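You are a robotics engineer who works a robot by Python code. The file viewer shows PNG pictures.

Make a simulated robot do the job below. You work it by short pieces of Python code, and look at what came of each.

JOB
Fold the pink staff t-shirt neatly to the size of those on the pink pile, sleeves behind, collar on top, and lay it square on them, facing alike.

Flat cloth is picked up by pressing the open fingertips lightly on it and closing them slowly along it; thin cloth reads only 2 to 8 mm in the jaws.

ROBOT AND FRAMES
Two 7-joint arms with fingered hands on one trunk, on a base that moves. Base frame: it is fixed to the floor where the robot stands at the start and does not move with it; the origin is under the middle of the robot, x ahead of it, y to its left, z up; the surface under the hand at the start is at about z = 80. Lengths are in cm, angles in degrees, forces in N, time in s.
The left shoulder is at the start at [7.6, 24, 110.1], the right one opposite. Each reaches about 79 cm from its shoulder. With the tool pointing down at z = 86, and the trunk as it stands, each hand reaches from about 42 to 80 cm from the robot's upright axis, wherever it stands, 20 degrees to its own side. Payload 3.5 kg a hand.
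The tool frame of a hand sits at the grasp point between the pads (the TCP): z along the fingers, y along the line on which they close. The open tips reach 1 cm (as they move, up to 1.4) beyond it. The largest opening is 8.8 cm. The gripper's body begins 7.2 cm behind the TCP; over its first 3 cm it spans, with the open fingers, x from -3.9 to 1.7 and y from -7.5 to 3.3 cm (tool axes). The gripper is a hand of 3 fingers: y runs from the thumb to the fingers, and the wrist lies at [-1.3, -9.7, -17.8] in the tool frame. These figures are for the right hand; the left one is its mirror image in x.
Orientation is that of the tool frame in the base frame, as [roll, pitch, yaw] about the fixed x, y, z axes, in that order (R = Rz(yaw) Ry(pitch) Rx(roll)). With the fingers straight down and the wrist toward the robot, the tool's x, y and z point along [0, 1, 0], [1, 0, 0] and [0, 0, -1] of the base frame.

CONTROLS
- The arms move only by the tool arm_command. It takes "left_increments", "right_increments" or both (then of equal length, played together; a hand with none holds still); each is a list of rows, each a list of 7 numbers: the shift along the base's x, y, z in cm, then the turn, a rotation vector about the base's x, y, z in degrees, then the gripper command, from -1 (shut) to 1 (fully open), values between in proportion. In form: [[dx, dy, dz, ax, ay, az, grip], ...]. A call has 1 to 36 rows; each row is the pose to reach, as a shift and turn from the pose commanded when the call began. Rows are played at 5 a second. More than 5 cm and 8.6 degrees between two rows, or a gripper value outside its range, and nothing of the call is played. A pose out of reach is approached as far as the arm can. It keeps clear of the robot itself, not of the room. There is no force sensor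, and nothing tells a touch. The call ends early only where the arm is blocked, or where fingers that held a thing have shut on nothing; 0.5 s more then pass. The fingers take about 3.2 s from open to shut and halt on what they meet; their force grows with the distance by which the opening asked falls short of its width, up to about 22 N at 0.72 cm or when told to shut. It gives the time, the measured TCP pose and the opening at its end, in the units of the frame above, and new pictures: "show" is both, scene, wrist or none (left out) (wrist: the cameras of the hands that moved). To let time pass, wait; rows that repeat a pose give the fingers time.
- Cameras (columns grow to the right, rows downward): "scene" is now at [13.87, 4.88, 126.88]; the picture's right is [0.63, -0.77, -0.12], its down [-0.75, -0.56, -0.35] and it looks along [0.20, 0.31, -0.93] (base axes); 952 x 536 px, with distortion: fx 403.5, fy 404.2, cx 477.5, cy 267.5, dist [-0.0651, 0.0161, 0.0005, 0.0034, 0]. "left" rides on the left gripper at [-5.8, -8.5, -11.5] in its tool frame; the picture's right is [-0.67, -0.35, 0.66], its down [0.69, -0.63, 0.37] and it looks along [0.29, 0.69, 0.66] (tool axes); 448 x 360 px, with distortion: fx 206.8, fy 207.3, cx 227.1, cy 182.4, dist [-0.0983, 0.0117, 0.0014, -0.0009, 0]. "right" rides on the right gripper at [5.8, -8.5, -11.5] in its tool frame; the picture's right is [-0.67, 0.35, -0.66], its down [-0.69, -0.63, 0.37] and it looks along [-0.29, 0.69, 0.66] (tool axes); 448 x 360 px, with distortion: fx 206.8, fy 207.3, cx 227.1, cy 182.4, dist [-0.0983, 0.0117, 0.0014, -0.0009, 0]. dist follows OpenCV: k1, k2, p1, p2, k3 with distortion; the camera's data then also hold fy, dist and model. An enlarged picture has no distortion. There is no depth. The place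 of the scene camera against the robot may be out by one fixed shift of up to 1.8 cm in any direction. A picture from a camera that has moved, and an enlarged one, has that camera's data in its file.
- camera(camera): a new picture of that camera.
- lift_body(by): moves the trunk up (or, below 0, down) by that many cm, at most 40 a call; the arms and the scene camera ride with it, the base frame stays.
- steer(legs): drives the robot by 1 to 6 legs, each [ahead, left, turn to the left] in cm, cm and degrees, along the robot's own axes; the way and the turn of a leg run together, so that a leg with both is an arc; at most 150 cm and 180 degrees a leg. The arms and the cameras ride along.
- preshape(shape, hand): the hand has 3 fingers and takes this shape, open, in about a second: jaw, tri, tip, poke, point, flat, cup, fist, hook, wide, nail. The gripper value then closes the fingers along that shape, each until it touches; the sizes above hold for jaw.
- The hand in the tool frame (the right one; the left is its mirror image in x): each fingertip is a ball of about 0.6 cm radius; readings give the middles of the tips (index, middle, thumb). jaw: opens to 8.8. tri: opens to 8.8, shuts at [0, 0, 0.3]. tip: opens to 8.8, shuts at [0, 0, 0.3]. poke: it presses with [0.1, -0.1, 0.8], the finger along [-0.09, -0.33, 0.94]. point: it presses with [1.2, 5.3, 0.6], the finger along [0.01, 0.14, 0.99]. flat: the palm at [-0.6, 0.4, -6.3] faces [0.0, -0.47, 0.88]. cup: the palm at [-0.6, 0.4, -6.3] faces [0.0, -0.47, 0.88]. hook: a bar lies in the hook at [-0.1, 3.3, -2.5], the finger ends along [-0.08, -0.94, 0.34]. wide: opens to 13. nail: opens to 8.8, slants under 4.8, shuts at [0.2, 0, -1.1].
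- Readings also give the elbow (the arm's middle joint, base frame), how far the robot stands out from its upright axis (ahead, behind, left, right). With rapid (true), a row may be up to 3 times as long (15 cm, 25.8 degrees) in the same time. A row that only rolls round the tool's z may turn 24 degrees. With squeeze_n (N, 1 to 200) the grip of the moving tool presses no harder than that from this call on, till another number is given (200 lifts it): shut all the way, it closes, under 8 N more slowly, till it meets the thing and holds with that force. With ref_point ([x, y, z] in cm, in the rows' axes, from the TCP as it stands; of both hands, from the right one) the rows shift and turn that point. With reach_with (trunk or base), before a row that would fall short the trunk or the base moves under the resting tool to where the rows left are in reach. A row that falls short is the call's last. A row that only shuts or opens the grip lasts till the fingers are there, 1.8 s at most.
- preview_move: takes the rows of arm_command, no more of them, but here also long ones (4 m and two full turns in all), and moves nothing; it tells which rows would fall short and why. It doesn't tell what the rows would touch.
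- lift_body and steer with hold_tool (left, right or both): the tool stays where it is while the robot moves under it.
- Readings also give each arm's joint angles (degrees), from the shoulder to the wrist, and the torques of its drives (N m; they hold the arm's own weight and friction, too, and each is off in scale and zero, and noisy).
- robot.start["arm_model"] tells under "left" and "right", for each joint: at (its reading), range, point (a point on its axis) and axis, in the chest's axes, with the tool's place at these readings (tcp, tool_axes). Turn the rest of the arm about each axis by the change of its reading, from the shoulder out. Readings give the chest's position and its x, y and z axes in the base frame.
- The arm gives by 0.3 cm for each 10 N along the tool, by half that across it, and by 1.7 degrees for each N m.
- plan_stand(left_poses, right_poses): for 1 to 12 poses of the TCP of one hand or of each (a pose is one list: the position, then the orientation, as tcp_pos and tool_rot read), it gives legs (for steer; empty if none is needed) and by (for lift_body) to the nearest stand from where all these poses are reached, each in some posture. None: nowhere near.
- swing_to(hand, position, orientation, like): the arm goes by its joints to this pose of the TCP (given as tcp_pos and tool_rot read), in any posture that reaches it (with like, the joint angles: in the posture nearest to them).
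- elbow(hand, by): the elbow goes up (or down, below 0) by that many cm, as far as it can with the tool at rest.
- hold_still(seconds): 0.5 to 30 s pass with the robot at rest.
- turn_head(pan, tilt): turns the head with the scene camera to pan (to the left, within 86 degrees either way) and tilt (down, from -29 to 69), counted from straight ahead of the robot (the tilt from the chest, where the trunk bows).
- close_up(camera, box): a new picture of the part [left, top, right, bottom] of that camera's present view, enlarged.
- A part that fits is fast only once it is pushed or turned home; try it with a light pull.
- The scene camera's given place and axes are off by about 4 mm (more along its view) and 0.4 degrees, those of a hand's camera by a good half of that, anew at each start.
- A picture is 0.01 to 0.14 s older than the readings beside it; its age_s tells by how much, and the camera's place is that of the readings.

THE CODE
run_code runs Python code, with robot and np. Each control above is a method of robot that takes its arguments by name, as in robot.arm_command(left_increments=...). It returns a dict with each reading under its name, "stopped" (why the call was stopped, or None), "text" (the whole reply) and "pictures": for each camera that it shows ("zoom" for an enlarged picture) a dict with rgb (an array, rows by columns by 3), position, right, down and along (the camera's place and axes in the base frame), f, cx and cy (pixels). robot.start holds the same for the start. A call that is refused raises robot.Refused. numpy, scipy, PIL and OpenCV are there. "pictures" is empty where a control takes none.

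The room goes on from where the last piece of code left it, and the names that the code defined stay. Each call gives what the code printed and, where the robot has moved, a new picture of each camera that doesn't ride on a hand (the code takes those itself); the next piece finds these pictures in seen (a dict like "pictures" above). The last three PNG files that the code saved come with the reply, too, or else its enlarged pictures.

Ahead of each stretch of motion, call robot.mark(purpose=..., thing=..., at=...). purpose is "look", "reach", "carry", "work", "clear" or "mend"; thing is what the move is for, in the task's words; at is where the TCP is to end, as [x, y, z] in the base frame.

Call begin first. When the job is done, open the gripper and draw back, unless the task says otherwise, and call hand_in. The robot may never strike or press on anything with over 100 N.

Request:
begin()

```text
The code runs in /workdir/runs/start0.
t: 0.0
left_tcp_pos: [44.41, 34.3, 103.35]
left_tool_rot: [179.9, 0.0, 89.9]
left_grip_width: 8.76
left_shape: jaw
left_fingertips: [[-0.5, 4.83, 0.22], [0.84, 4.93, 0.29], [0.07, -4.9, 0.08]]
left_joint angles: [26.6, 89.9, 8.9, 127.3, 108.2, -98.6, 75.1]
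left_joint torques: [7.6, 10.47, 4.96, -0.27, -0.16, 0.13, -0.07]
left_elbow: [14.3, 53.4, 111.4]
right_tcp_pos: [40.52, -1.18, 102.03]
right_tool_rot: [180.0, -0.1, 89.9]
right_grip_width: 8.76
right_shape: jaw
right_fingertips: [[0.44, 4.89, 0.19], [-0.87, 5.06, 0.29], [-0.02, -4.98, 0.1]]
right_joint angles: [124.5, 46.4, -85.2, 128.3, -135.0, 102.1, -100.7]
right_joint torques: [10.53, 2.78, 6.01, -2.99, -0.47, 0.01, -0.03]
right_elbow: [34.6, -30.1, 126.9]
trunk travel left (down, up): [-18.6, 26.8]
robot x, y, heading: [-0.16, 0.0, 0.0]
stands out: [51.0, 23.0, 60.0, 36.0]
chest position: [2.87, 0.07, 110.99]
chest axes: [[0.9817, -0.0001, -0.1904], [0.0, 1.0, -0.0006], [0.1904, 0.0006, 0.9817]]
head pan, tilt: [39.7, 60.9]
at 0 s; pictures: scene
```

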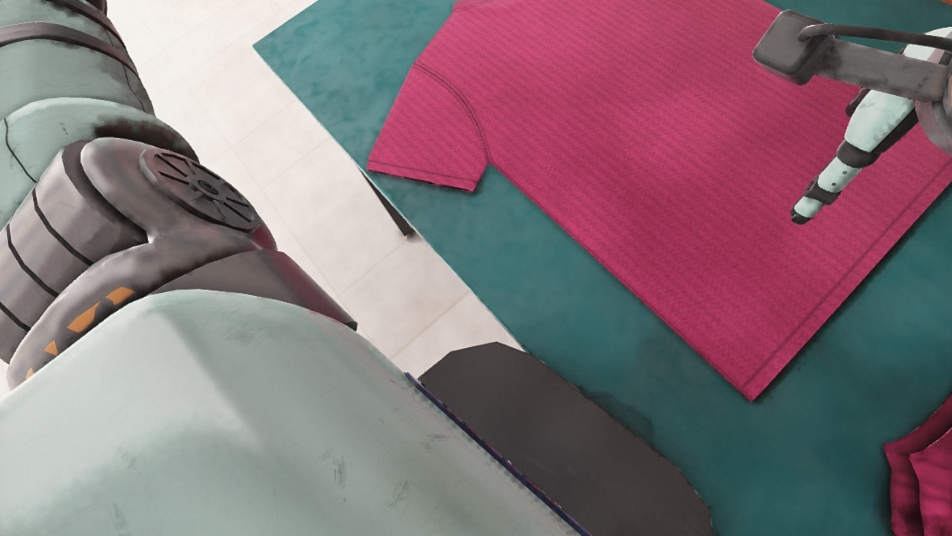

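```python
import json
from PIL import Image
print({k:v for k,v in robot.start.items() if k not in ('pictures','text')})
p=robot.start['pictures']['scene']; print({k:v for k,v in p.items() if k!='rgb'})
P0=p
robot.mark(purpose="look", thing="pink staff t-shirt and pink pile", at=[44.4,34.3,103.3])
r=robot.turn_head(pan=0,tilt=45)
P1=r['pictures']['scene']
Image.fromarray(P1['rgb']).save('s1.png')
print({k:v for k,v in P1.items() if k!='rgb'})
for c in ('left','right'):
    q=robot.camera(camera=c)['pictures'][c]
    Image.fromarray(q['rgb']).resize((896,720)).save(c+'.png')
```

```text
{'stopped': None, 't': 0.0, 'left_tcp_pos': [44.41, 34.3, 103.35], 'left_tool_rot': [179.9, 0.0, 89.9], 'left_grip_width': 8.76, 'left_shape': 'jaw', 'left_fingertips': [[-0.5, 4.83, 0.22], [0.84, 4.93, 0.29], [0.07, -4.9, 0.08]], 'left_joint angles': [26.6, 89.9, 8.9, 127.3, 108.2, -98.6, 75.1], 'left_joint torques': [7.6, 10.47, 4.96, -0.27, -0.16, 0.13, -0.07], 'left_elbow': [14.3, 53.4, 111.4], 'right_tcp_pos': [40.52, -1.18, 102.03], 'right_tool_rot': [180.0, -0.1, 89.9], 'right_grip_width': 8.76, 'right_shape': 'jaw', 'right_fingertips': [[0.44, 4.89, 0.19], [-0.87, 5.06, 0.29], [-0.02, -4.98, 0.1]], 'right_joint angles': [124.5, 46.4, -85.2, 128.3, -135.0, 102.1, -100.7], 'right_joint torques': [10.53, 2.78, 6.01, -2.99, -0.47, 0.01, -0.03], 'right_elbow': [34.6, -30.1, 126.9], 'trunk travel left (down, up)': [-18.6, 26.8], 'robot x, y, heading': [-0.16, 0.0, 0.0], 'stands out': [51.0, 23.0, 60.0, 36.0], 'chest position': [2.87, 0.07, 110.99], 'chest axes': [[0.9817, -0.0001, -0.1904], [0.0, 1.0, -0.0006], [0.1904, 0.0006, 0.9817]], 'head pan, tilt': [39.7, 60.9], 'arm_model': {'left': {'at': [26.58, 89.95, 8.86, 127.26, 108.24, -98.6, 75.05], 'range': [[-66.0, 170.0], [-23.0, 147.0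], [-147.0, 147.0], [2.0, 144.0], [-164.0, 164.0], [-164.0, 164.0], [-172.0, 172.0]], 'point': [[3.87, 17.23, -0.16], [4.76, 23.91, 0.05], [5.95, 32.86, 0.32], [11.11, 53.38, 2.57], [18.05, 49.03, 7.56], [29.14, 35.42, 15.91], [33.24, 35.42, 12.24]], 'axis': [[0.0005, -0.9552, -0.2961], [0.8937, -0.1324, 0.4287], [-0.1325, -0.9907, -0.0298], [0.5612, -0.0502, -0.8262], [-0.5701, 0.7002, -0.4298], [-0.9308, -0.2219, -0.2907], [-0.7454, -0.0006, 0.6666]], 'slides': [False, False, False, False, False, False, False], 'tcp': [42.09, 34.17, 0.34], 'tool_axes': [[0.001, 1.0, 0.002], [0.981, -0.0014, 0.1941], [0.1941, 0.0018, -0.981]]}, 'right': {'at': [124.53, 46.41, -85.21, 128.29, -134.98, 102.08, -100.73], 'range': [[-66.0, 170.0], [-23.0, 147.0], [-147.0, 147.0], [2.0, 144.0], [-164.0, 164.0], [-164.0, 164.0], [-172.0, 172.0]], 'point': [[3.87, -17.37, -0.18], [5.51, -23.19, 2.8], [12.0, -26.09, 8.38], [28.15, -30.15, 21.61], [28.88, -20.69, 20.17], [25.62, -2.6, 13.84], [29.71, -2.6, 10.17]], 'axis': [[-0.0003, -0.9555, 0.2949], [0.568, -0.2429, -0.7864], [0.7181, -0.3205, 0.6177], [-0.5995, 0.1656, 0.783], [-0.1677, 0.9306, -0.3253], [-0.1963, 0.1642, -0.9667], [0.7439, 0.0006, -0.6683]], 'slides': [False, False, False, False, False, False, False], 'tcp': [38.54, -1.31, -1.75], 'tool_axes': [[0.0015, 1.0, 0.0027], [0.9814, -0.002, 0.1919], [0.1919, 0.0023, -0.9814]]}}}
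{'position': array([ 13.87,   4.88, 126.88]), 'right': array([ 0.6276, -0.769 , -0.1212]), 'down': array([-0.7521, -0.5587, -0.3495]), 'along': array([ 0.2011,  0.3106, -0.929 ]), 'f': 403.5, 'cx': 477.5, 'cy': 267.5, 'fy': 404.2, 'dist': array([-0.0651,  0.0161,  0.0005,  0.0034,  0.    ]), 'model': 'radial', 'age_s': 0.027}
{'position': array([1.7960e+01, 7.0000e-02, 1.2848e+02]), 'right': array([-9.e-04, -1.e+00,  8.e-04]), 'down': array([-8.297e-01,  3.000e-04, -5.582e-01]), 'along': array([ 0.5582, -0.0012, -0.8297]), 'f': 403.5, 'cx': 477.5, 'cy': 267.5, 'fy': 404.2, 'dist': array([-0.0651,  0.0161,  0.0005,  0.0034,  0.    ]), 'model': 'radial', 'age_s': 0.049}
at 1 s; pictures: scene, s1.png, left.png, right.png
```

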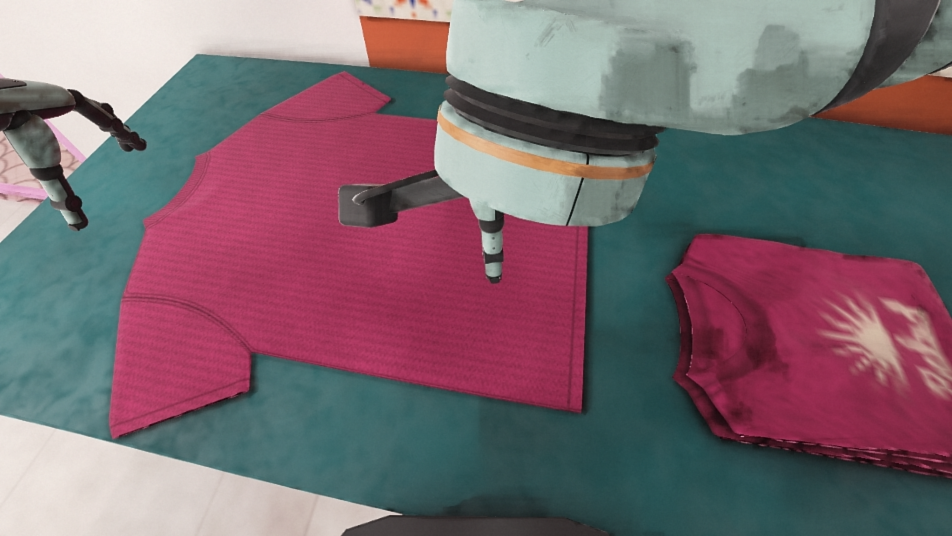

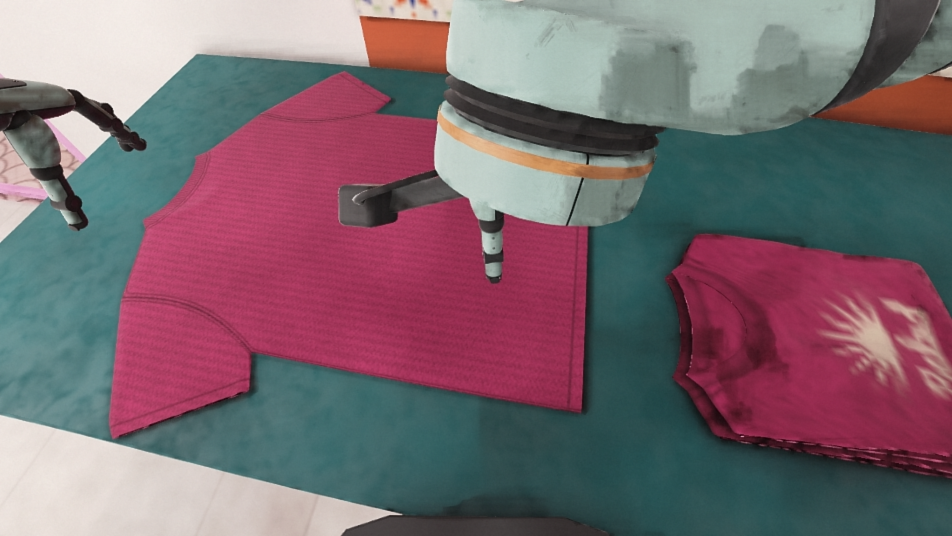

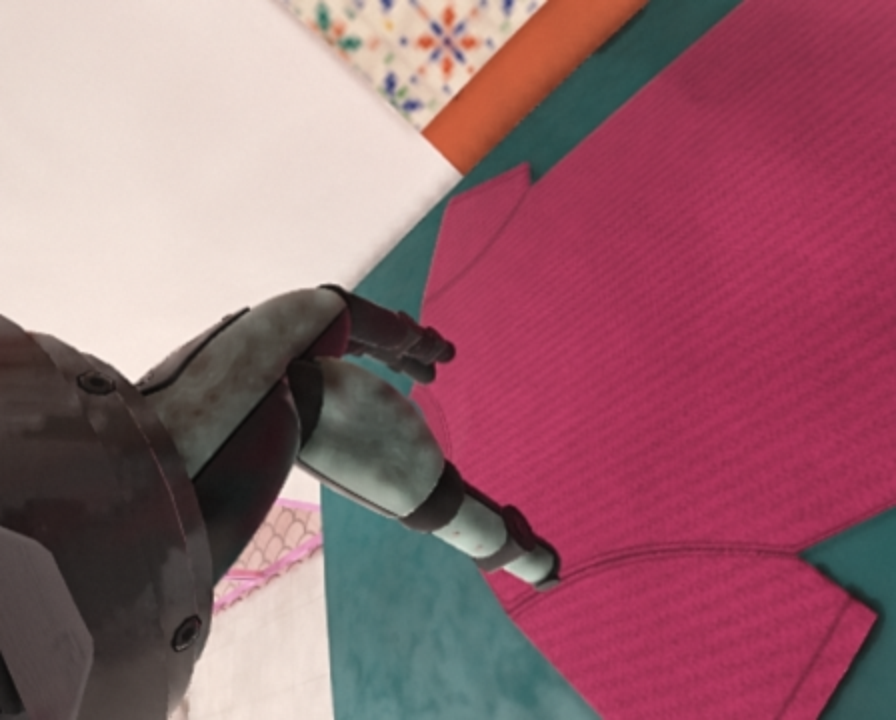

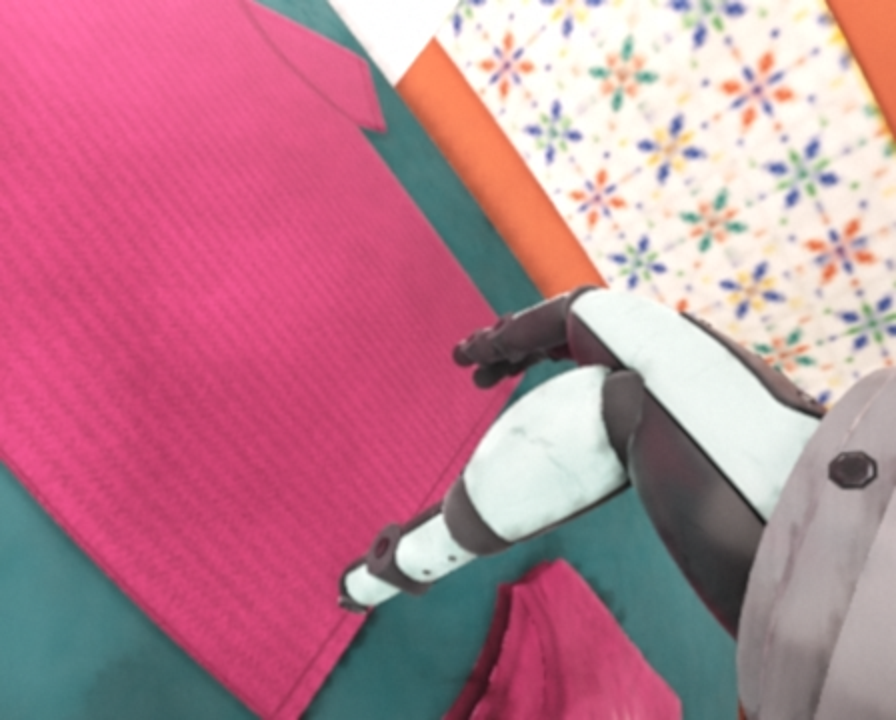

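```python
import cv2
def ray(P,u,v):
    K=np.array([[P['f'],0,P['cx']],[0,P.get('fy',P['f']),P['cy']],[0,0,1]])
    d=P.get('dist',None)
    if d is None: d=np.zeros(5)
    xy=cv2.undistortPointsIter(np.array([[[u,v]]],float),K,np.array(d,float),None,None,(3,50,1e-9))[0,0]
    w=xy[0]*np.array(P['right'])+xy[1]*np.array(P['down'])+np.array(P['along'])
    return w/np.linalg.norm(w)
def hit(P,u,v,z=80):
    w=ray(P,u,v); o=np.array(P['position']); return o+w*(z-o[2])/w[2]
def proj(P,X):
    X=np.array(X,float); d=X-np.array(P['position'])
    a=d@np.array(P['along']); x=d@np.array(P['right'])/a; y=d@np.array(P['down'])/a
    D=P.get('dist',None)
    if D is None: D=np.zeros(5)
    k1,k2,p1,p2,k3=D; r2=x*x+y*y; f=1+k1*r2+k2*r2*r2+k3*r2**3
    xd=x*f+2*p1*x*y+p2*(r2+2*x*x); yd=y*f+p1*(r2+2*y*y)+2*p2*x*y
    u=P['f']*xd+P['cx']; v=P.get('fy',P['f'])*yd+P['cy']
    bad=(a<=0)|(r2>3.0)
    return np.where(bad,-1,u),np.where(bad,-1,v)
def ortho(P,z=80,xr=(15,115),yr=(-70,70),s=8,grid=10):
    xs=np.arange(xr[1],xr[0],-1/s); ys=np.arange(yr[1],yr[0],-1/s)
    X,Y=np.meshgrid(xs,ys,indexing='ij')
    u,v=proj(P,np.stack([X,Y,np.full_like(X,z)],-1))
    im=cv2.remap(np.ascontiguousarray(P['rgb']),u.astype('f4'),v.astype('f4'),cv2.INTER_CUBIC)
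    if grid:
        ov=im.copy()
        for x in range(int(np.ceil(xr[0]/grid))*grid,int(xr[1])+1,grid):
            r=int(round((xr[1]-x)*s)); cv2.line(ov,(0,r),(im.shape[1],r),(255,255,255),1); cv2.putText(im,str(x),(2,r-2),0,0.45,(255,255,0),1);cv2.putText(ov,str(x),(2,r-2),0,0.45,(255,255,0),1)
        for y in range(int(np.ceil(yr[0]/grid))*grid,int(yr[1])+1,grid):
            c=int(round((yr[1]-y)*s)); cv2.line(ov,(c,0),(c,im.shape[0]),(255,255,255),1); cv2.putText(im,str(y),(c+2,12),0,0.45,(255,255,0),1); cv2.putText(ov,str(y),(c+2,12),0,0.45,(255,255,0),1)
        im=cv2.addWeighted(im,0.7,ov,0.3,0)
    return im
def save(im,n): Image.fromarray(im).save(n)
def tri(obs):
    A=np.zeros((3,3));b=np.zeros(3)
    for P,u,v in obs:
        w=ray(P,u,v);M=np.eye(3)-np.outer(w,w);A+=M;b+=M@np.array(P['position'])
    X=np.linalg.solve(A,b)
    return X,[float(np.linalg.norm(np.cross(X-np.array(P['position']),ray(P,u,v)))) for P,u,v in obs]
PL0=robot.camera(camera='left')['pictures']['left']; PR0=robot.camera(camera='right')['pictures']['right']
r=robot.turn_head(pan=-35,tilt=48)
P2=r['pictures']['scene']
save(ortho(P1),'o1.png'); save(ortho(P2),'o2.png')
```

```text
at 3 s; pictures: scene, o1.png, o2.png
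```

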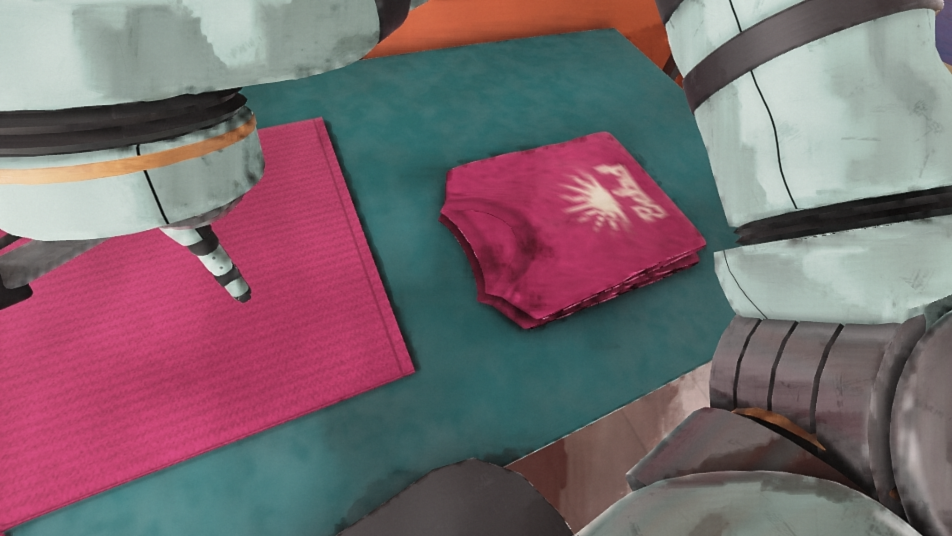

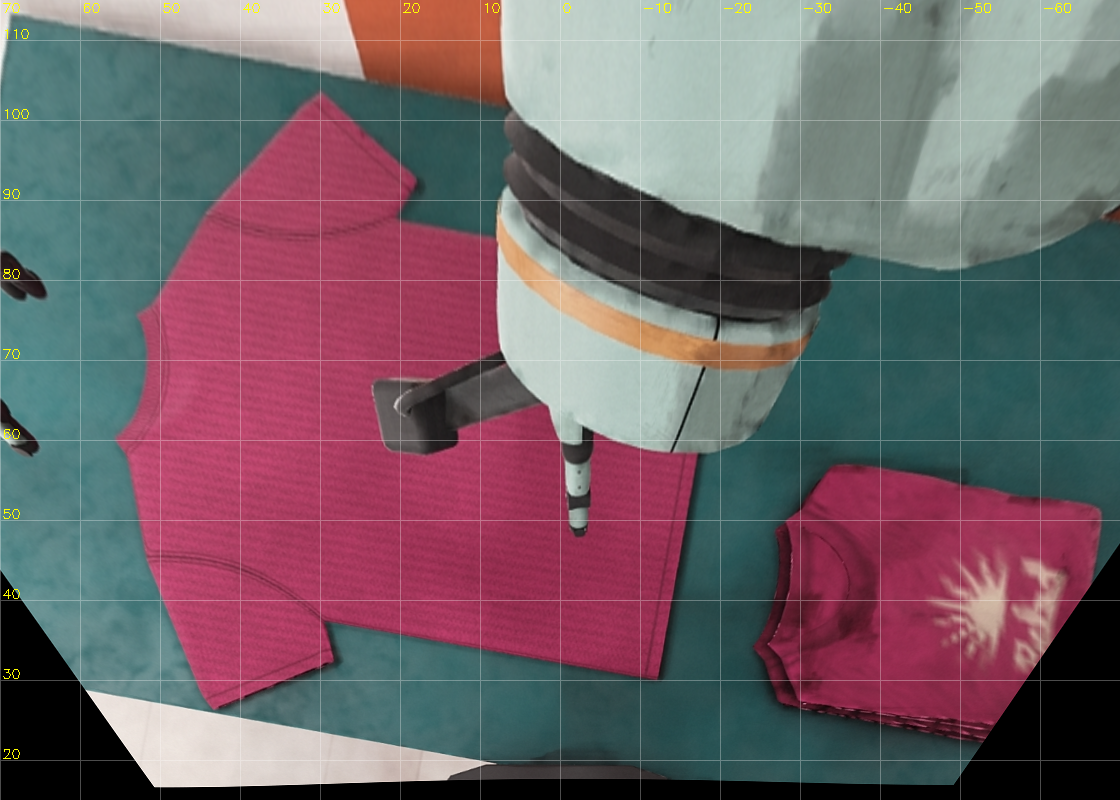

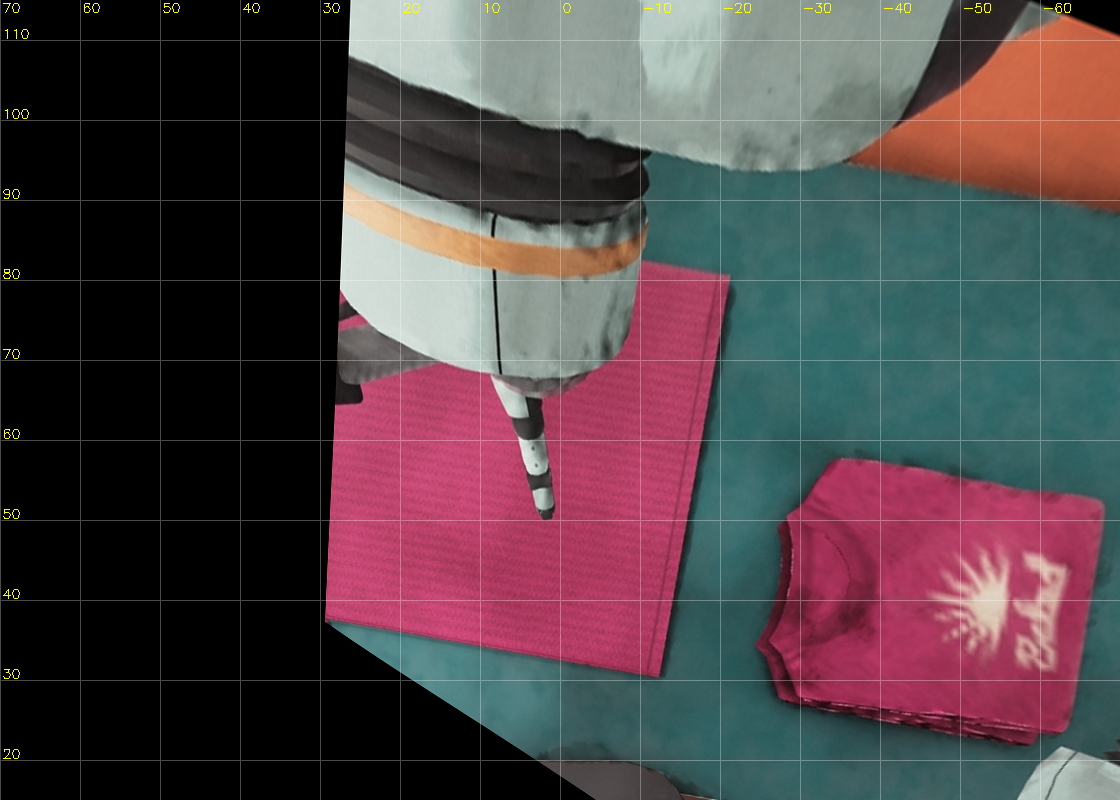

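```python
Z1=robot.close_up(camera='scene',box=[420,110,730,350])['pictures']['zoom']
save(Z1['rgb'],'z1.png'); print(Z1['rgb'].shape,{k:v for k,v in Z1.items() if k!='rgb'})
save(ortho(PL0,xr=(15,115),yr=(-70,70)),'o1.png'); save(ortho(PR0),'o2.png')
```

```text
(537, 952, 3) {'position': array([ 15.93,  -5.18, 128.39]), 'right': array([-0.5635, -0.8188,  0.1098]), 'down': array([-0.7251,  0.4266, -0.5406]), 'along': array([ 0.3958, -0.3843, -0.8341]), 'f': 880.6, 'cx': 257.1, 'cy': 353.1, 'age_s': 0.021}
at 3 s; pictures: z1.png, o1.png, o2.png
```

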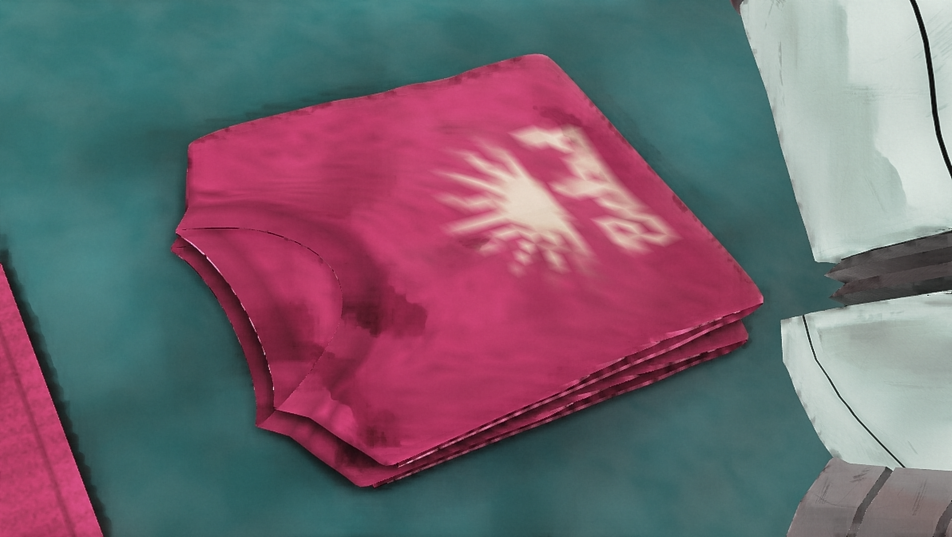

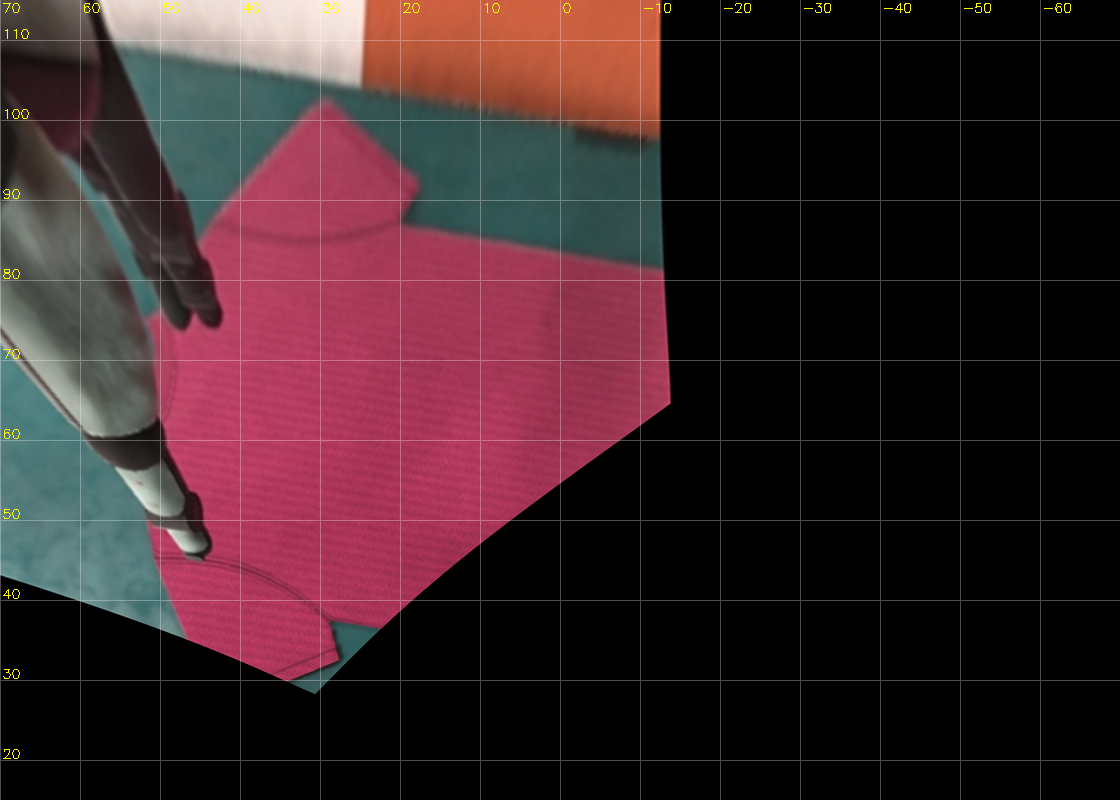

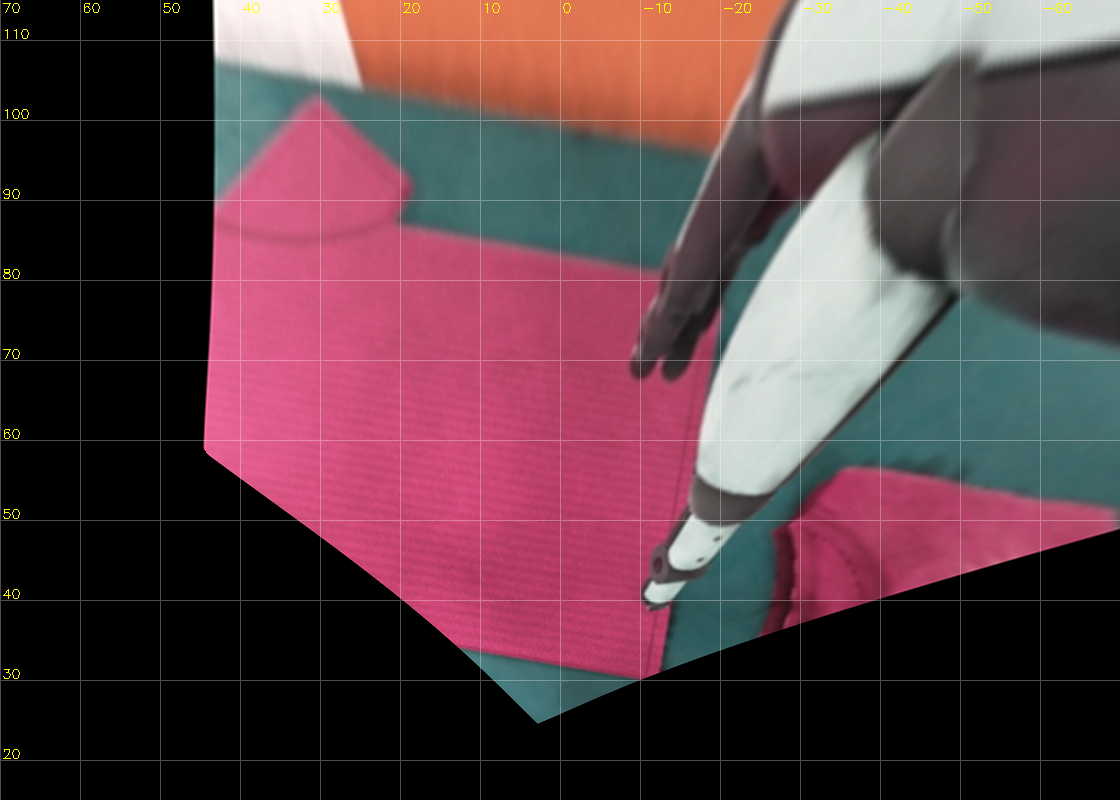

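```python
ZR=robot.close_up(camera='right',box=[200,250,360,360])['pictures']['zoom']
save(ZR['rgb'],'z2.png'); print(ZR['rgb'].shape)
ZR2=robot.close_up(camera='right',box=[100,260,260,360])['pictures']['zoom']
save(ZR2['rgb'],'z3.png')
for nm,P,u,v in [('hem near',P1,582,412),('hem near',P2,414,373),('hem far',P2,322,117.5),('near armpit',P1,251,352),('near cuff lo',P1,249,390),('near cuff hi',P1,111,437),('near sh',P1,121,298),('collar n',P1,143,221),('collar f',P1,196,157),('far sh',P1,263,114),('far cuff hi',P1,345,71),('far cuff lo',P1,390,98),('far armpit',P1,376,113),
   ('tab near',P1,0,414),('tab near',P1,390,514),('tab near',P2,506,465),('tab near',P2,709,362),('tab farL',P1,196,54),('tab farR',P2,613,28),('tab nearL',P0,252,45)]:
    print(nm,hit(P,u,v,80.2).round(1))
for pos in ([99,25,81],[93,22,81],[87,40,81]):
    r=robot.plan_stand(left_poses=[pos+[180,0,80]],right_poses=[[79,-16,81,180,0,80]]); print(pos,r['text'])
```

```text
(358, 448, 3)
hem near [ 30.1 -12.2  80.2]
hem near [ 30.2 -12.1  80.2]
hem far [ 79.9 -21.2  80.2]
near armpit [37.3 29.4 80.2]
near cuff lo [32.4 28.1 80.2]
near cuff hi [26.4 43.4 80.2]
near sh [45.2 51.6 80.2]
collar n [59.7 55.2 80.2]
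collar f [75.1 52.3 80.2]
far sh [87.8 43.4 80.2]
far cuff hi [103.   29.5  80.2]
far cuff lo [92.4 18.  80.2]
far armpit [87.3 20.1 80.2]
tab near [28.8 59.1 80.2]
tab near [19.5  9.2 80.2]
tab near [ 15.8 -15.3  80.2]
tab near [ 10.3 -46.   80.2]
tab farL [112.7  68.4  80.2]
tab farR [  82.3 -100.6   80.2]
tab nearL [32.7 81.7 80.2]
[99, 25, 81] legs: None
by: None
[93, 22, 81] legs: None
by: None
[87, 40, 81] legs: [[7.5, 22.5, 0.0], [0.0, 0.0, -15.0]]
by: -10.0
at 3 s; pictures: scene, z2.png, z3.png
```

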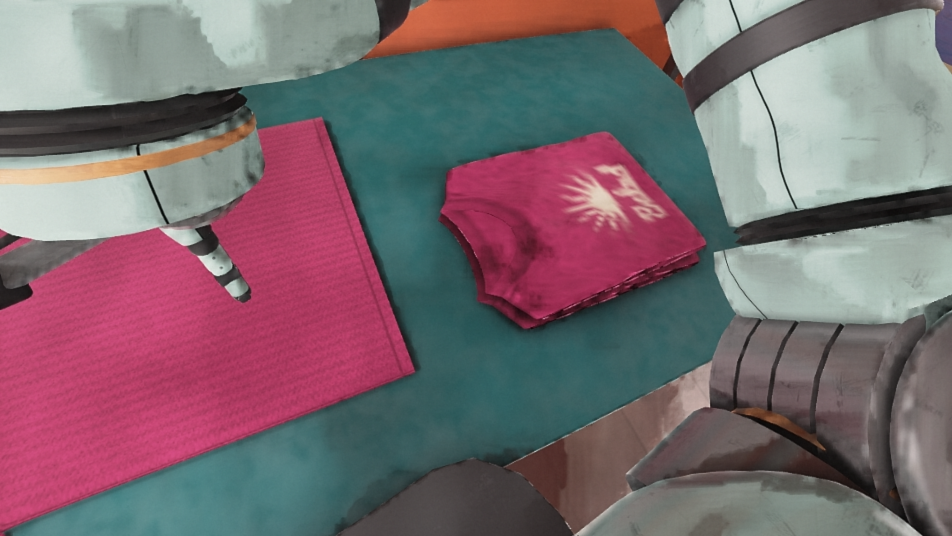

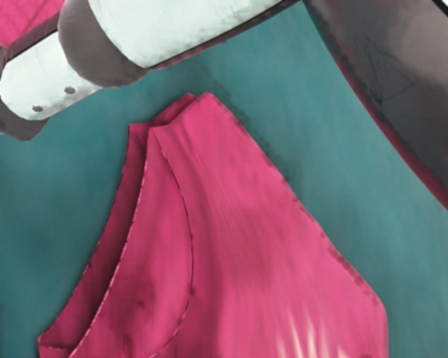

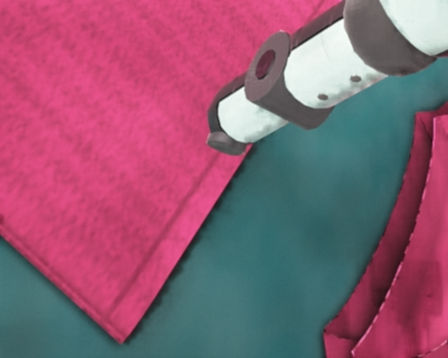

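```python
print('hem',tri([(ZR2,123,342),(P1,582,412),(P2,414,373),(P0,752,401)]))
print('armpit',tri([(PL0,400,276),(P1,251,352),(P0,491,163)]))
print('cuff lo',tri([(PL0,438.5,308),(P1,249,390),(P0,473,191)]))
print('far cuff hi',tri([(PL0,224,99),(PR0,182.5,28.5),(P1,345,71)]))
print('far cuff lo',tri([(PL0,264,81.5),(PR0,193,65),(P1,390,98)]))
print('pile top collar far',tri([(ZR,150,128),(Z1,178,233)]))
print('pile bot collar far',tri([(ZR,130,125),(Z1,173,248)]))
print('pile bot collar near',tri([(ZR,39,341),(Z1,257,426)]))
print('pile far shoulder',tri([(ZR,208,93),(Z1,189,144)]))
print('pile far fold',tri([(ZR,383,303),(Z1,545,55)]))
for z in (81,82,83,84):
    print(z,[hit(Z1,u,v,z)[:2].round(1).tolist() for u,v in [(178,233),(277,409),(189,144),(392,465),(545,55),(763,302),(362,487),(748,340)]])
for pos in ([80,30,81],[85,30,81],[90,30,81],[95,30,81],[100,30,81],[105,30,81]):
  for roll in (180,160):
    from scipy.spatial.transform import Rotation as Rot
    R=Rot.from_euler('y',-(180-roll),degrees=True)*Rot.from_euler('xyz',[180,0,90],degrees=True)
    r=robot.plan_stand(left_poses=[pos+R.as_euler('xyz',degrees=True).tolist()]); print(pos,roll,r['text'].replace('\n',' '))
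```

```text
hem (array([ 29.95906073, -12.13386012,  80.23692013]), [0.13497737085625233, 0.10206145333035915, 0.25532252585401705, 0.3009232953066121])
armpit (array([37.10560373, 28.72228923, 80.62140933]), [0.3005731806268888, 0.34161962204812796, 0.31591495391079105])
cuff lo (array([32.31529984, 27.88257858, 80.3046262 ]), [0.266152894504405, 0.16338298654508238, 0.22250215077448113])
far cuff hi (array([100.51557729,  29.27213515,  81.46454348]), [0.1462060742260136, 0.5378594511745474, 0.5935468495196661])
far cuff lo (array([90.71757029, 17.85704586, 80.88899379]), [0.36927410707038455, 0.21575148128622523, 0.3753151665152423])
pile top collar far (array([ 48.90754239, -27.52663463,  81.56119682]), [0.1495647446192877, 0.14956474461929095])
pile bot collar far (array([ 49.15848996, -27.36289645,  79.54797575]), [0.29617073376665837, 0.29617073376664704])
pile bot collar near (array([ 34.20861344, -24.22259174,  80.03694725]), [0.21986871852981127, 0.21986871852981243])
pile far shoulder (array([ 54.20822624, -31.69340193,  83.31211686]), [0.24622820459357245, 0.24622820459358769])
pile far fold (array([ 50.55758334, -65.59209453,  81.67301374]), [0.06409056801924287, 0.06409056801925042])
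81 [[49.5, -27.9], [34.4, -25.7], [56.5, -33.2], [27.6, -29.5], [51.1, -66.5], [23.2, -61.5], [27.4, -27.1], [21.7, -57.7]]
82 [[48.8, -27.4], [34.0, -25.3], [55.7, -32.6], [27.3, -29.0], [50.4, -65.2], [23.1, -60.3], [27.1, -26.6], [21.5, -56.6]]
83 [[48.1, -26.9], [33.6, -24.9], [54.8, -32.0], [27.1, -28.5], [49.7, -63.9], [22.9, -59.1], [26.9, -26.1], [21.4, -55.5]]
84 [[47.4, -26.4], [33.2, -24.4], [53.9, -31.4], [26.8, -28.0], [48.9, -62.6], [22.8, -58.0], [26.7, -25.7], [21.3, -54.3]]
[80, 30, 81] 180 legs: [[7.5, 15.0, 0.0], [0.0, 0.0, -30.0]] by: 0.0
[80, 30, 81] 160 legs: [[7.5, 7.5, 0.0], [0.0, 0.0, -15.0]] by: 0.0
[85, 30, 81] 180 legs: [[7.5, 22.5, 0.0], [0.0, 0.0, -60.0]] by: 0.0
[85, 30, 81] 160 legs: [[7.5, 15.0, 0.0], [0.0, 0.0, -30.0]] by: 0.0
[90, 30, 81] 180 legs: [[7.5, 22.5, 0.0], [0.0, 0.0, -60.0]] by: 0.0
[90, 30, 81] 160 legs: [[7.5, 22.5, 0.0], [0.0, 0.0, -60.0]] by: 0.0
[95, 30, 81] 180 legs: [[7.5, 22.5, 0.0], [0.0, 0.0, -60.0]] by: 0.0
[95, 30, 81] 160 legs: [[7.5, 22.5, 0.0], [0.0, 0.0, -60.0]] by: 0.0
[100, 30, 81] 180 legs: [[75.0, 90.0, 0.0], [0.0, 0.0, -90.0]] by: -10.0
[100, 30, 81] 160 legs: [[7.5, 22.5, 0.0], [0.0, 0.0, -60.0]] by: 0.0
[105, 30, 81] 180 legs: [[75.0, 90.0, 0.0], [0.0, 0.0, -90.0]] by: -10.0
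[105, 30, 81] 160 legs: [[75.0, 90.0, 0.0], [0.0, 0.0, -90.0]] by: -10.0
at 3 s; pictures: scene
```

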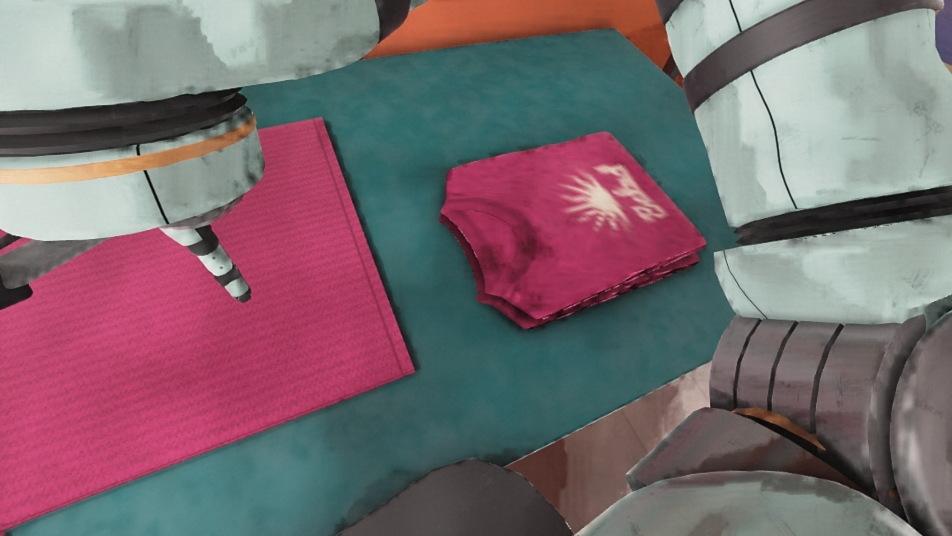

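```python
from scipy.optimize import least_squares
AM=robot.start['arm_model']
def fk_chest(h,q):
    m=AM[h]; Rm=np.eye(3); t=np.zeros(3); pts=[]; axs=[]
    for i in range(7):
        p=np.array(m['point'][i]); a=np.array(m['axis'][i]); a=a/np.linalg.norm(a)
        pts.append(Rm@p+t); axs.append(Rm@a)
        Ri=Rot.from_rotvec(a*np.radians(q[i]-m['at'][i])).as_matrix()
        t=Rm@(p-Ri@p)+t; Rm=Rm@Ri
    return Rm@np.array(m['tcp'])+t, Rm@np.array(m['tool_axes']).T, np.array(pts), np.array(axs)
def chest_of(r): return np.array(r['chest position']), np.array(r['chest axes']).T
def fk(h,q,ch):
    p,Rt,pts,axs=fk_chest(h,q); c,A=ch
    return c+A@p, A@Rt, c+pts@A.T
ch0=chest_of(robot.start)
for h in ('left','right'):
    p,Rt,pts=fk(h,AM[h]['at'],ch0); print(p.round(1),Rt.round(2),pts.round(1))
    print('in tool', ((pts-p)@Rt).round(1))
def ik(h,p,Rt,ch,q0,w=0.02,qref=None):
    lo,hi=np.array(AM[h]['range']).T
    qref=np.array(q0 if qref is None else qref,float)
    def f(q):
        pp,RR,_=fk(h,q,ch)
        return np.r_[pp-p, 30*Rot.from_matrix(RR@Rt.T).as_rotvec(), w*np.radians(q-qref)]
    s=least_squares(f,np.clip(q0,lo+3.1,hi-3.1),bounds=(lo+3,hi-3))
    return s.x,np.linalg.norm(s.fun[:3]),np.degrees(np.linalg.norm(s.fun[3:6])/30)
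for x in (75,80,85,90,95):
    r=robot.preview_move(left_increments=[[x-44.41,24-34.3,81-103.35,0,0,0,1]]); print(x,r['text'])
```

```text
[ 44.3  34.2 103.3] [[ 0.  1.  0.]
 [ 1. -0.  0.]
 [ 0.  0. -1.]] [[  6.6  17.3 110.1]
 [  7.6  24.  110.1]
 [  8.8  32.9 110.2]
 [ 14.3  53.5 111.4]
 [ 22.   49.1 114.9]
 [ 34.5  35.5 121. ]
 [ 37.8  35.5 116.7]]
in tool [[-17.  -37.6  -7. ]
 [-10.3 -36.7  -7. ]
 [ -1.3 -35.5  -7. ]
 [ 19.2 -30.   -8.2]
 [ 14.9 -22.2 -11.7]
 [  1.3  -9.7 -17.8]
 [  1.3  -6.4 -13.4]]
[ 40.4  -1.2 101.9] [[ 0.  1.  0.]
 [ 1. -0.  0.]
 [ 0.  0. -1.]] [[  6.6 -17.3 110.1]
 [  8.8 -23.1 112.7]
 [ 16.2 -26.  116.9]
 [ 34.6 -30.1 126.9]
 [ 35.1 -20.6 125.3]
 [ 30.7  -2.5 119.7]
 [ 34.   -2.5 115.3]]
in tool [[-16.1 -33.7  -8.2]
 [-21.9 -31.5 -10.9]
 [-24.8 -24.1 -15.1]
 [-28.8  -5.7 -25. ]
 [-19.3  -5.2 -23.4]
 [ -1.3  -9.7 -17.8]
 [ -1.3  -6.4 -13.4]]
75 every row is in reach
left fingertips at the last pose, as now bent (base frame): [[79.8, 23.4, 80.8], [79.9, 24.8, 80.7], [69.9, 23.9, 80.8]]
80 left hand would fall short: row 1 (row 1: the arm is stretched; short by 4.0 cm and 0.0 degrees; the last pose is in reach with the trunk moved by -15.0 cm; with reach_with the robot looks for a place from which the rows are in reach)
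left fingertips at the last pose, as now bent (base frame): [[84.8, 23.4, 80.8], [84.9, 24.8, 80.7], [74.9, 23.9, 80.8]]
85 left hand would fall short: row 1 (row 1: the arm is stretched; short by 9.3 cm and 0.0 degrees; the last pose is in reach with the trunk moved by -15.0 cm; with reach_with the robot looks for a place from which the rows are in reach)
left fingertips at the last pose, as now bent (base frame): [[89.8, 23.4, 80.8], [89.9, 24.8, 80.7], [79.9, 23.9, 80.8]]
90 left hand would fall short: row 1 (row 1: the arm is stretched; short by 14.5 cm and 0.0 degrees; no clear posture reaches the last pose from here; it does with the base 10.0 cm ahead and 0.0 to the left and the trunk moved by -15.0; with reach_with the robot looks for a place from which the rows are in reach)
left fingertips at the last pose, as now bent (base frame): [[94.8, 23.4, 80.8], [94.9, 24.8, 80.7], [84.9, 23.9, 80.8]]
95 left hand would fall short: row 1 (row 1: the arm is stretched; short by 19.6 cm and 0.0 degrees; no clear posture reaches the last pose from here; it does with the base 20.0 cm ahead and 0.0 to the left and the trunk moved by -15.0; with reach_with the robot looks for a place from which the rows are in reach)
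left fingertips at the last pose, as now bent (base frame): [[99.8, 23.4, 80.8], [99.9, 24.8, 80.7], [89.9, 23.9, 80.8]]
at 3 s; pictures: scene
```

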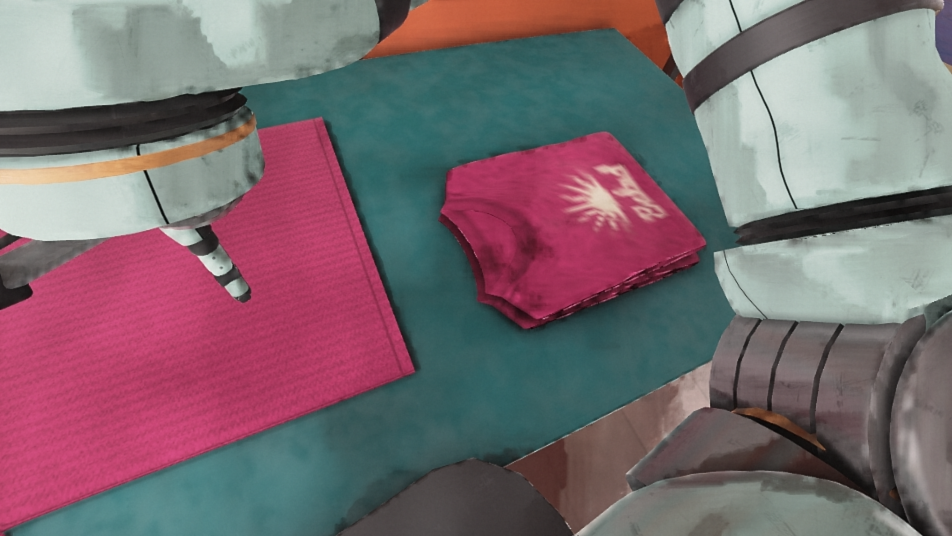

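```python
TH=np.radians(9.9); O=np.array([55.0,-16.7]); EU=np.array([np.sin(TH),np.cos(TH)]); EV=np.array([np.cos(TH),-np.sin(TH)])
def W(u,v,z): return np.r_[O+u*EU+v*EV,z]
def UV(p): d=np.array(p)[:2]-O; return np.array([d@EU,d@EV])
EU3=np.r_[EU,0]; EV3=np.r_[EV,0]
def ORI(yaw=0,tilt=0,side=0):
    # yaw: left turn from table-square; tilt>0: fingers point forward (to the tool's +y side); side: roll about closing line
    return (Rot.from_euler('z',yaw-9.9,degrees=True)*Rot.from_euler('y',-tilt,degrees=True)*Rot.from_euler('x',side,degrees=True)*Rot.from_euler('xyz',[180,0,90],degrees=True))
def pose(p,R): return [float(x) for x in np.r_[p,R.as_euler('xyz',degrees=True)]]
L=[pose(W(53.7,-34.5,81),ORI()),pose(W(53.7,-45,92),ORI()),pose(W(53.7,-9,82),ORI())]
Rr=[pose(W(3,-23,81),ORI()),pose(W(3,-36,86),ORI()),pose(W(3,-20,82),ORI())]
print(robot.plan_stand(left_poses=L,right_poses=Rr)['text'])
print(robot.plan_stand(left_poses=[pose(W(53.7,-55,82),ORI())],right_poses=[pose(W(3,-55,82),ORI())])['text'])
robot.mark(purpose="look", thing="floor beside the robot before stepping back", at=[44.4,34.3,103.3])
r=robot.turn_head(pan=84,tilt=40)
P3=r['pictures']['scene']
```

```text
legs: [[-7.5, 0.0, 0.0], [0.0, 0.0, -15.0]]
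by: 0.0
legs: [[-15.0, 7.5, 0.0]]
by: 10.0
at 5 s; pictures: scene
```

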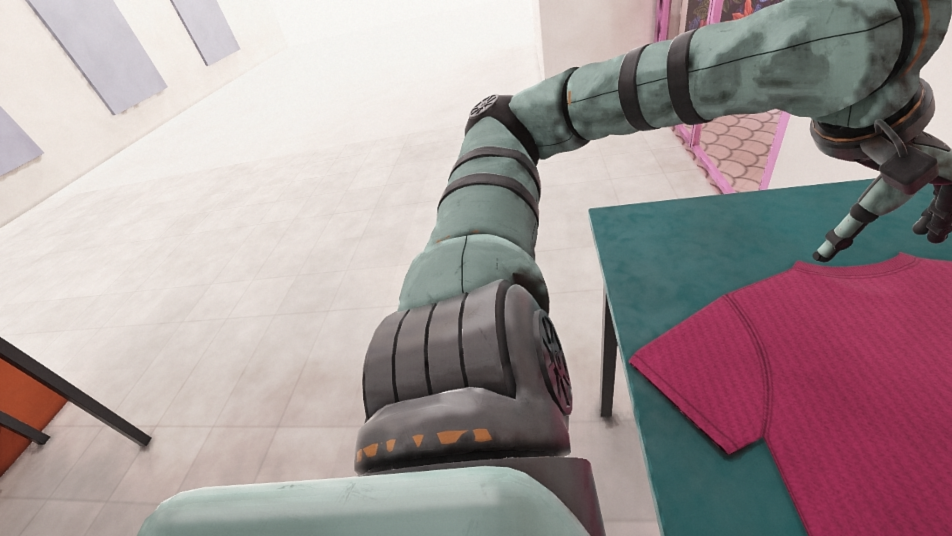

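```python
for u,v in [(145,443),(43,441),(606,415),(0,478),(70,400)]:
    p=hit(P3,u,v,0); print(p.round(0),UV(p).round(0))
for u,v in [(630,358),(728,455),(766,436),(722,294),(797,262),(904,253)]:
    print(UV(hit(P3,u,v,80.3)).round(1))
def chest_at(u,v,hd=0,dz=0):
    # chest pose for a stand given in shirt frame (heading relative to table)
    Rz=Rot.from_euler('z',hd-9.9,degrees=True).as_matrix()
    b=W(u,v,0); return b+Rz@(ch0[0]+np.array([0.16,0,dz])), Rz@ch0[1]
def scan(h,ch,pts,q0):
    q=np.array(q0,float)
    for (u,v,z,R) in pts:
        q,e,a=ik(h,W(u,v,z),R.as_matrix(),ch,q); el=fk(h,q,ch)[2][3]
        print(h,(u,v,z),q.round(0),round(e,1),round(a,1),'elbow',UV(el).round(0),el[2].round(0))
    return q
for vb in (-74,-78):
    ch=chest_at(28.4,vb)
    scan('left',ch,[(53.7,-34.5,90,ORI()),(53.7,-34.5,81,ORI()),(53.7,-45,92,ORI(tilt=-15)),(53.7,-28,101,ORI(tilt=-15)),(53.7,-9,83,ORI(tilt=-10))],AM['left']['at'])
    scan('right',ch,[(3,-23,90,ORI()),(3,-23,81,ORI()),(3,-36,86,ORI()),(3,-20,82,ORI(tilt=-25))],AM['right']['at'])
```

```text
[-149.  100.    0.] [  80. -221.]
[-208.  111.    0.] [  80. -281.]
[35. 76.  0.] [ 88. -35.]
[-217.   96.    0.] [  64. -287.]
[-210.  132.    0.] [ 101. -287.]
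[ 53.9 -39. ]
[ 39.7 -30.8]
[ 41.7 -25.9]
[ 64.7 -22.7]
[70.3 -9. ]
[70.1  6.9]
left (53.7, -34.5, 90) [  24.   39.    0.  141.   91. -143.   92.] 2.0 2.2 elbow [ 70. -56.] 88.0
left (53.7, -34.5, 81) [   8.   38.   -8.  140.   57. -111.   71.] 0.0 0.0 elbow [ 71. -65.] 86.0
left (53.7, -45, 92) [  29.   60.    0.  141.  134. -151.  118.] 5.8 7.4 elbow [ 77. -55.] 97.0
left (53.7, -28, 101) [  58.   59.  -13.  120.  136. -156.  118.] 0.0 0.0 elbow [ 74. -46.] 103.0
left (53.7, -9, 83) [ 60.  41. -31.  73.  72. -93.  56.] 0.0 0.0 elbow [ 66. -42.] 98.0
right (3, -23, 90) [ 100.   83. -100.  124. -144.   63. -117.] 0.0 0.0 elbow [-20. -49.] 119.0
right (3, -23, 81) [  87.   76. -101.  119. -159.   59. -106.] 0.0 0.0 elbow [-19. -46.] 114.0
right (3, -36, 86) [ 125.   84. -141.  141. -161.   55.  -90.] 2.6 4.3 elbow [-19. -50.] 124.0
right (3, -20, 82) [ 104.   63. -114.   92. -101.   56. -145.] 0.0 0.0 elbow [-13. -41.] 118.0
left (53.7, -34.5, 90) [  32.   67.  -18.  139.   81. -109.   94.] 0.0 0.0 elbow [ 78. -59.] 99.0
left (53.7, -34.5, 81) [ 22.  60. -25. 133.  58. -96.  85.] 0.0 0.0 elbow [ 77. -62.] 95.0
left (53.7, -45, 92) [  31.   55.   -2.  141.  136. -161.  126.] 3.1 4.0 elbow [ 75. -58.] 95.0
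left (53.7, -28, 101) [  61.   52.  -12.  111.  132. -161.  115.] 0.0 0.0 elbow [ 71. -47.] 102.0
left (53.7, -9, 83) [ 68.  37. -34.  56.  71. -86.  47.] 0.0 0.0 elbow [ 63. -43.] 100.0
right (3, -23, 90) [  99.   79.  -98.  115. -139.   60. -122.] 0.0 0.0 elbow [-18. -51.] 118.0
right (3, -23, 81) [  87.   72.  -98.  110. -153.   55. -111.] 0.0 0.0 elbow [-17. -49.] 113.0
right (3, -36, 86) [  64.   89.  -69.  141. -161.   76. -118.] 0.3 0.8 elbow [-23. -57.] 113.0
right (3, -20, 82) [  76.   58.  -68.   80. -129.   85. -165.] 0.0 0.0 elbow [-13. -45.] 107.0
at 5 s; pictures: none, as the robot has not moved
```

```python
ST=dict(robot.start)
def upd(r):
    for k,v in r.items():
        if k not in ('pictures','text'): ST[k]=v
    if r.get('stopped'): print('STOPPED',r['stopped'])
    return r
def tcp(h): return np.array(ST[h+'_tcp_pos'])
def rot(h): return Rot.from_euler('xyz',ST[h+'_tool_rot'],degrees=True)
def status():
    b=ST['robot x, y, heading']; print('t',ST['t'],'base uv',UV(b).round(1),'hd',round(b[2]+9.9,1),'chest',ST['chest position'],ST['chest axes'][0],ST['trunk travel left (down, up)'])
    for h in ('left','right'):
        print(h,'uv',UV(tcp(h)).round(2),'z',tcp(h)[2],ST[h+'_tool_rot'],'w',ST[h+'_grip_width'],'q',ST[h+'_joint angles'],'elb',UV(ST[h+'_elbow']).round(0),ST[h+'_elbow'][2])
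        print('   tips',ST[h+'_fingertips'],'tq',ST[h+'_joint torques'])
def leg_to(u,v,hd):
    x,y,a=ST['robot x, y, heading']; d=W(u,v,0)[:2]-np.array([x,y]); a0=np.radians(a)
    d=np.array([[np.cos(a0),np.sin(a0)],[-np.sin(a0),np.cos(a0)]])@d
    t=np.radians(hd-9.9-a)
    if abs(t)>1e-4:
        M=np.array([[np.sin(t),-(1-np.cos(t))],[1-np.cos(t),np.sin(t)]])/t; d=np.linalg.solve(M,d)
    return [float(d[0]),float(d[1]),float(np.degrees(t))]
def uvmap(P,z=80.3,ur=(-60,85),vr=(-45,45),s=8,grid=10):
    vs=np.arange(vr[1],vr[0],-1/s); us=np.arange(ur[1],ur[0],-1/s)
    V,U=np.meshgrid(vs,us,indexing='ij')
    X=np.stack([O[0]+U*EU[0]+V*EV[0],O[1]+U*EU[1]+V*EV[1],np.full_like(U,z)],-1)
    a,b=proj(P,X)
    im=cv2.remap(np.ascontiguousarray(P['rgb']),a.astype('f4'),b.astype('f4'),cv2.INTER_CUBIC)
    if grid:
        ov=im.copy()
        for x in range(int(np.ceil(vr[0]/grid))*grid,int(vr[1])+1,grid):
            r=int(round((vr[1]-x)*s)); cv2.line(ov,(0,r),(im.shape[1],r),(255,255,255),1)
            for I in (im,ov): cv2.putText(I,str(x),(2,r-2),0,0.45,(255,255,0),1)
        for y in range(int(np.ceil(ur[0]/grid))*grid,int(ur[1])+1,grid):
            c=int(round((ur[1]-y)*s)); cv2.line(ov,(c,0),(c,im.shape[0]),(255,255,255),1)
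            for I in (im,ov): cv2.putText(I,str(y),(c+2,12),0,0.45,(255,255,0),1)
        im=cv2.addWeighted(im,0.7,ov,0.3,0)
    return im
robot.mark(purpose="reach", thing="near side of the pink staff t-shirt", at=W(53.7,-34.5,81).tolist())
upd(robot.turn_head(pan=0,tilt=35))
lg=leg_to(27,-83,0); print(lg)
r=upd(robot.steer(legs=[lg])); status()
P4=r['pictures']['scene']; save(uvmap(P4),'o1.png')
```

```text
[-23.99529165465305, 22.21052835106907, -9.9]
t 9.8 base uv [ 26.8 -83. ] hd -0.1 chest [-19.41, 23.55, 110.99] [0.9663, -0.1741, -0.1899] [-18.6, 26.8]
left uv [ 60.88 -38.49] z 103.35 [179.9, 0.0, 79.7] w 8.76 q [26.6, 89.9, 8.8, 127.2, 108.3, -98.6, 75.0] elb [ 80. -68.] 111.4
   tips [[-0.5, 4.83, 0.22], [0.84, 4.93, 0.29], [0.07, -4.9, 0.08]] tq [7.79, 9.98, 4.48, -0.03, -0.21, 0.15, -0.07]
right uv [ 25.43 -42.6 ] z 102.09 [-180.0, 0.0, 79.7] w 8.76 q [124.6, 46.4, -85.2, 128.2, -134.9, 102.1, -100.8] elb [ -4. -49.] 126.9
   tips [[0.44, 4.89, 0.19], [-0.87, 5.06, 0.29], [-0.02, -4.98, 0.1]] tq [10.1, 2.46, 5.84, -3.17, -0.5, -0.04, -0.03]
at 10 s; pictures: scene, o1.png
```

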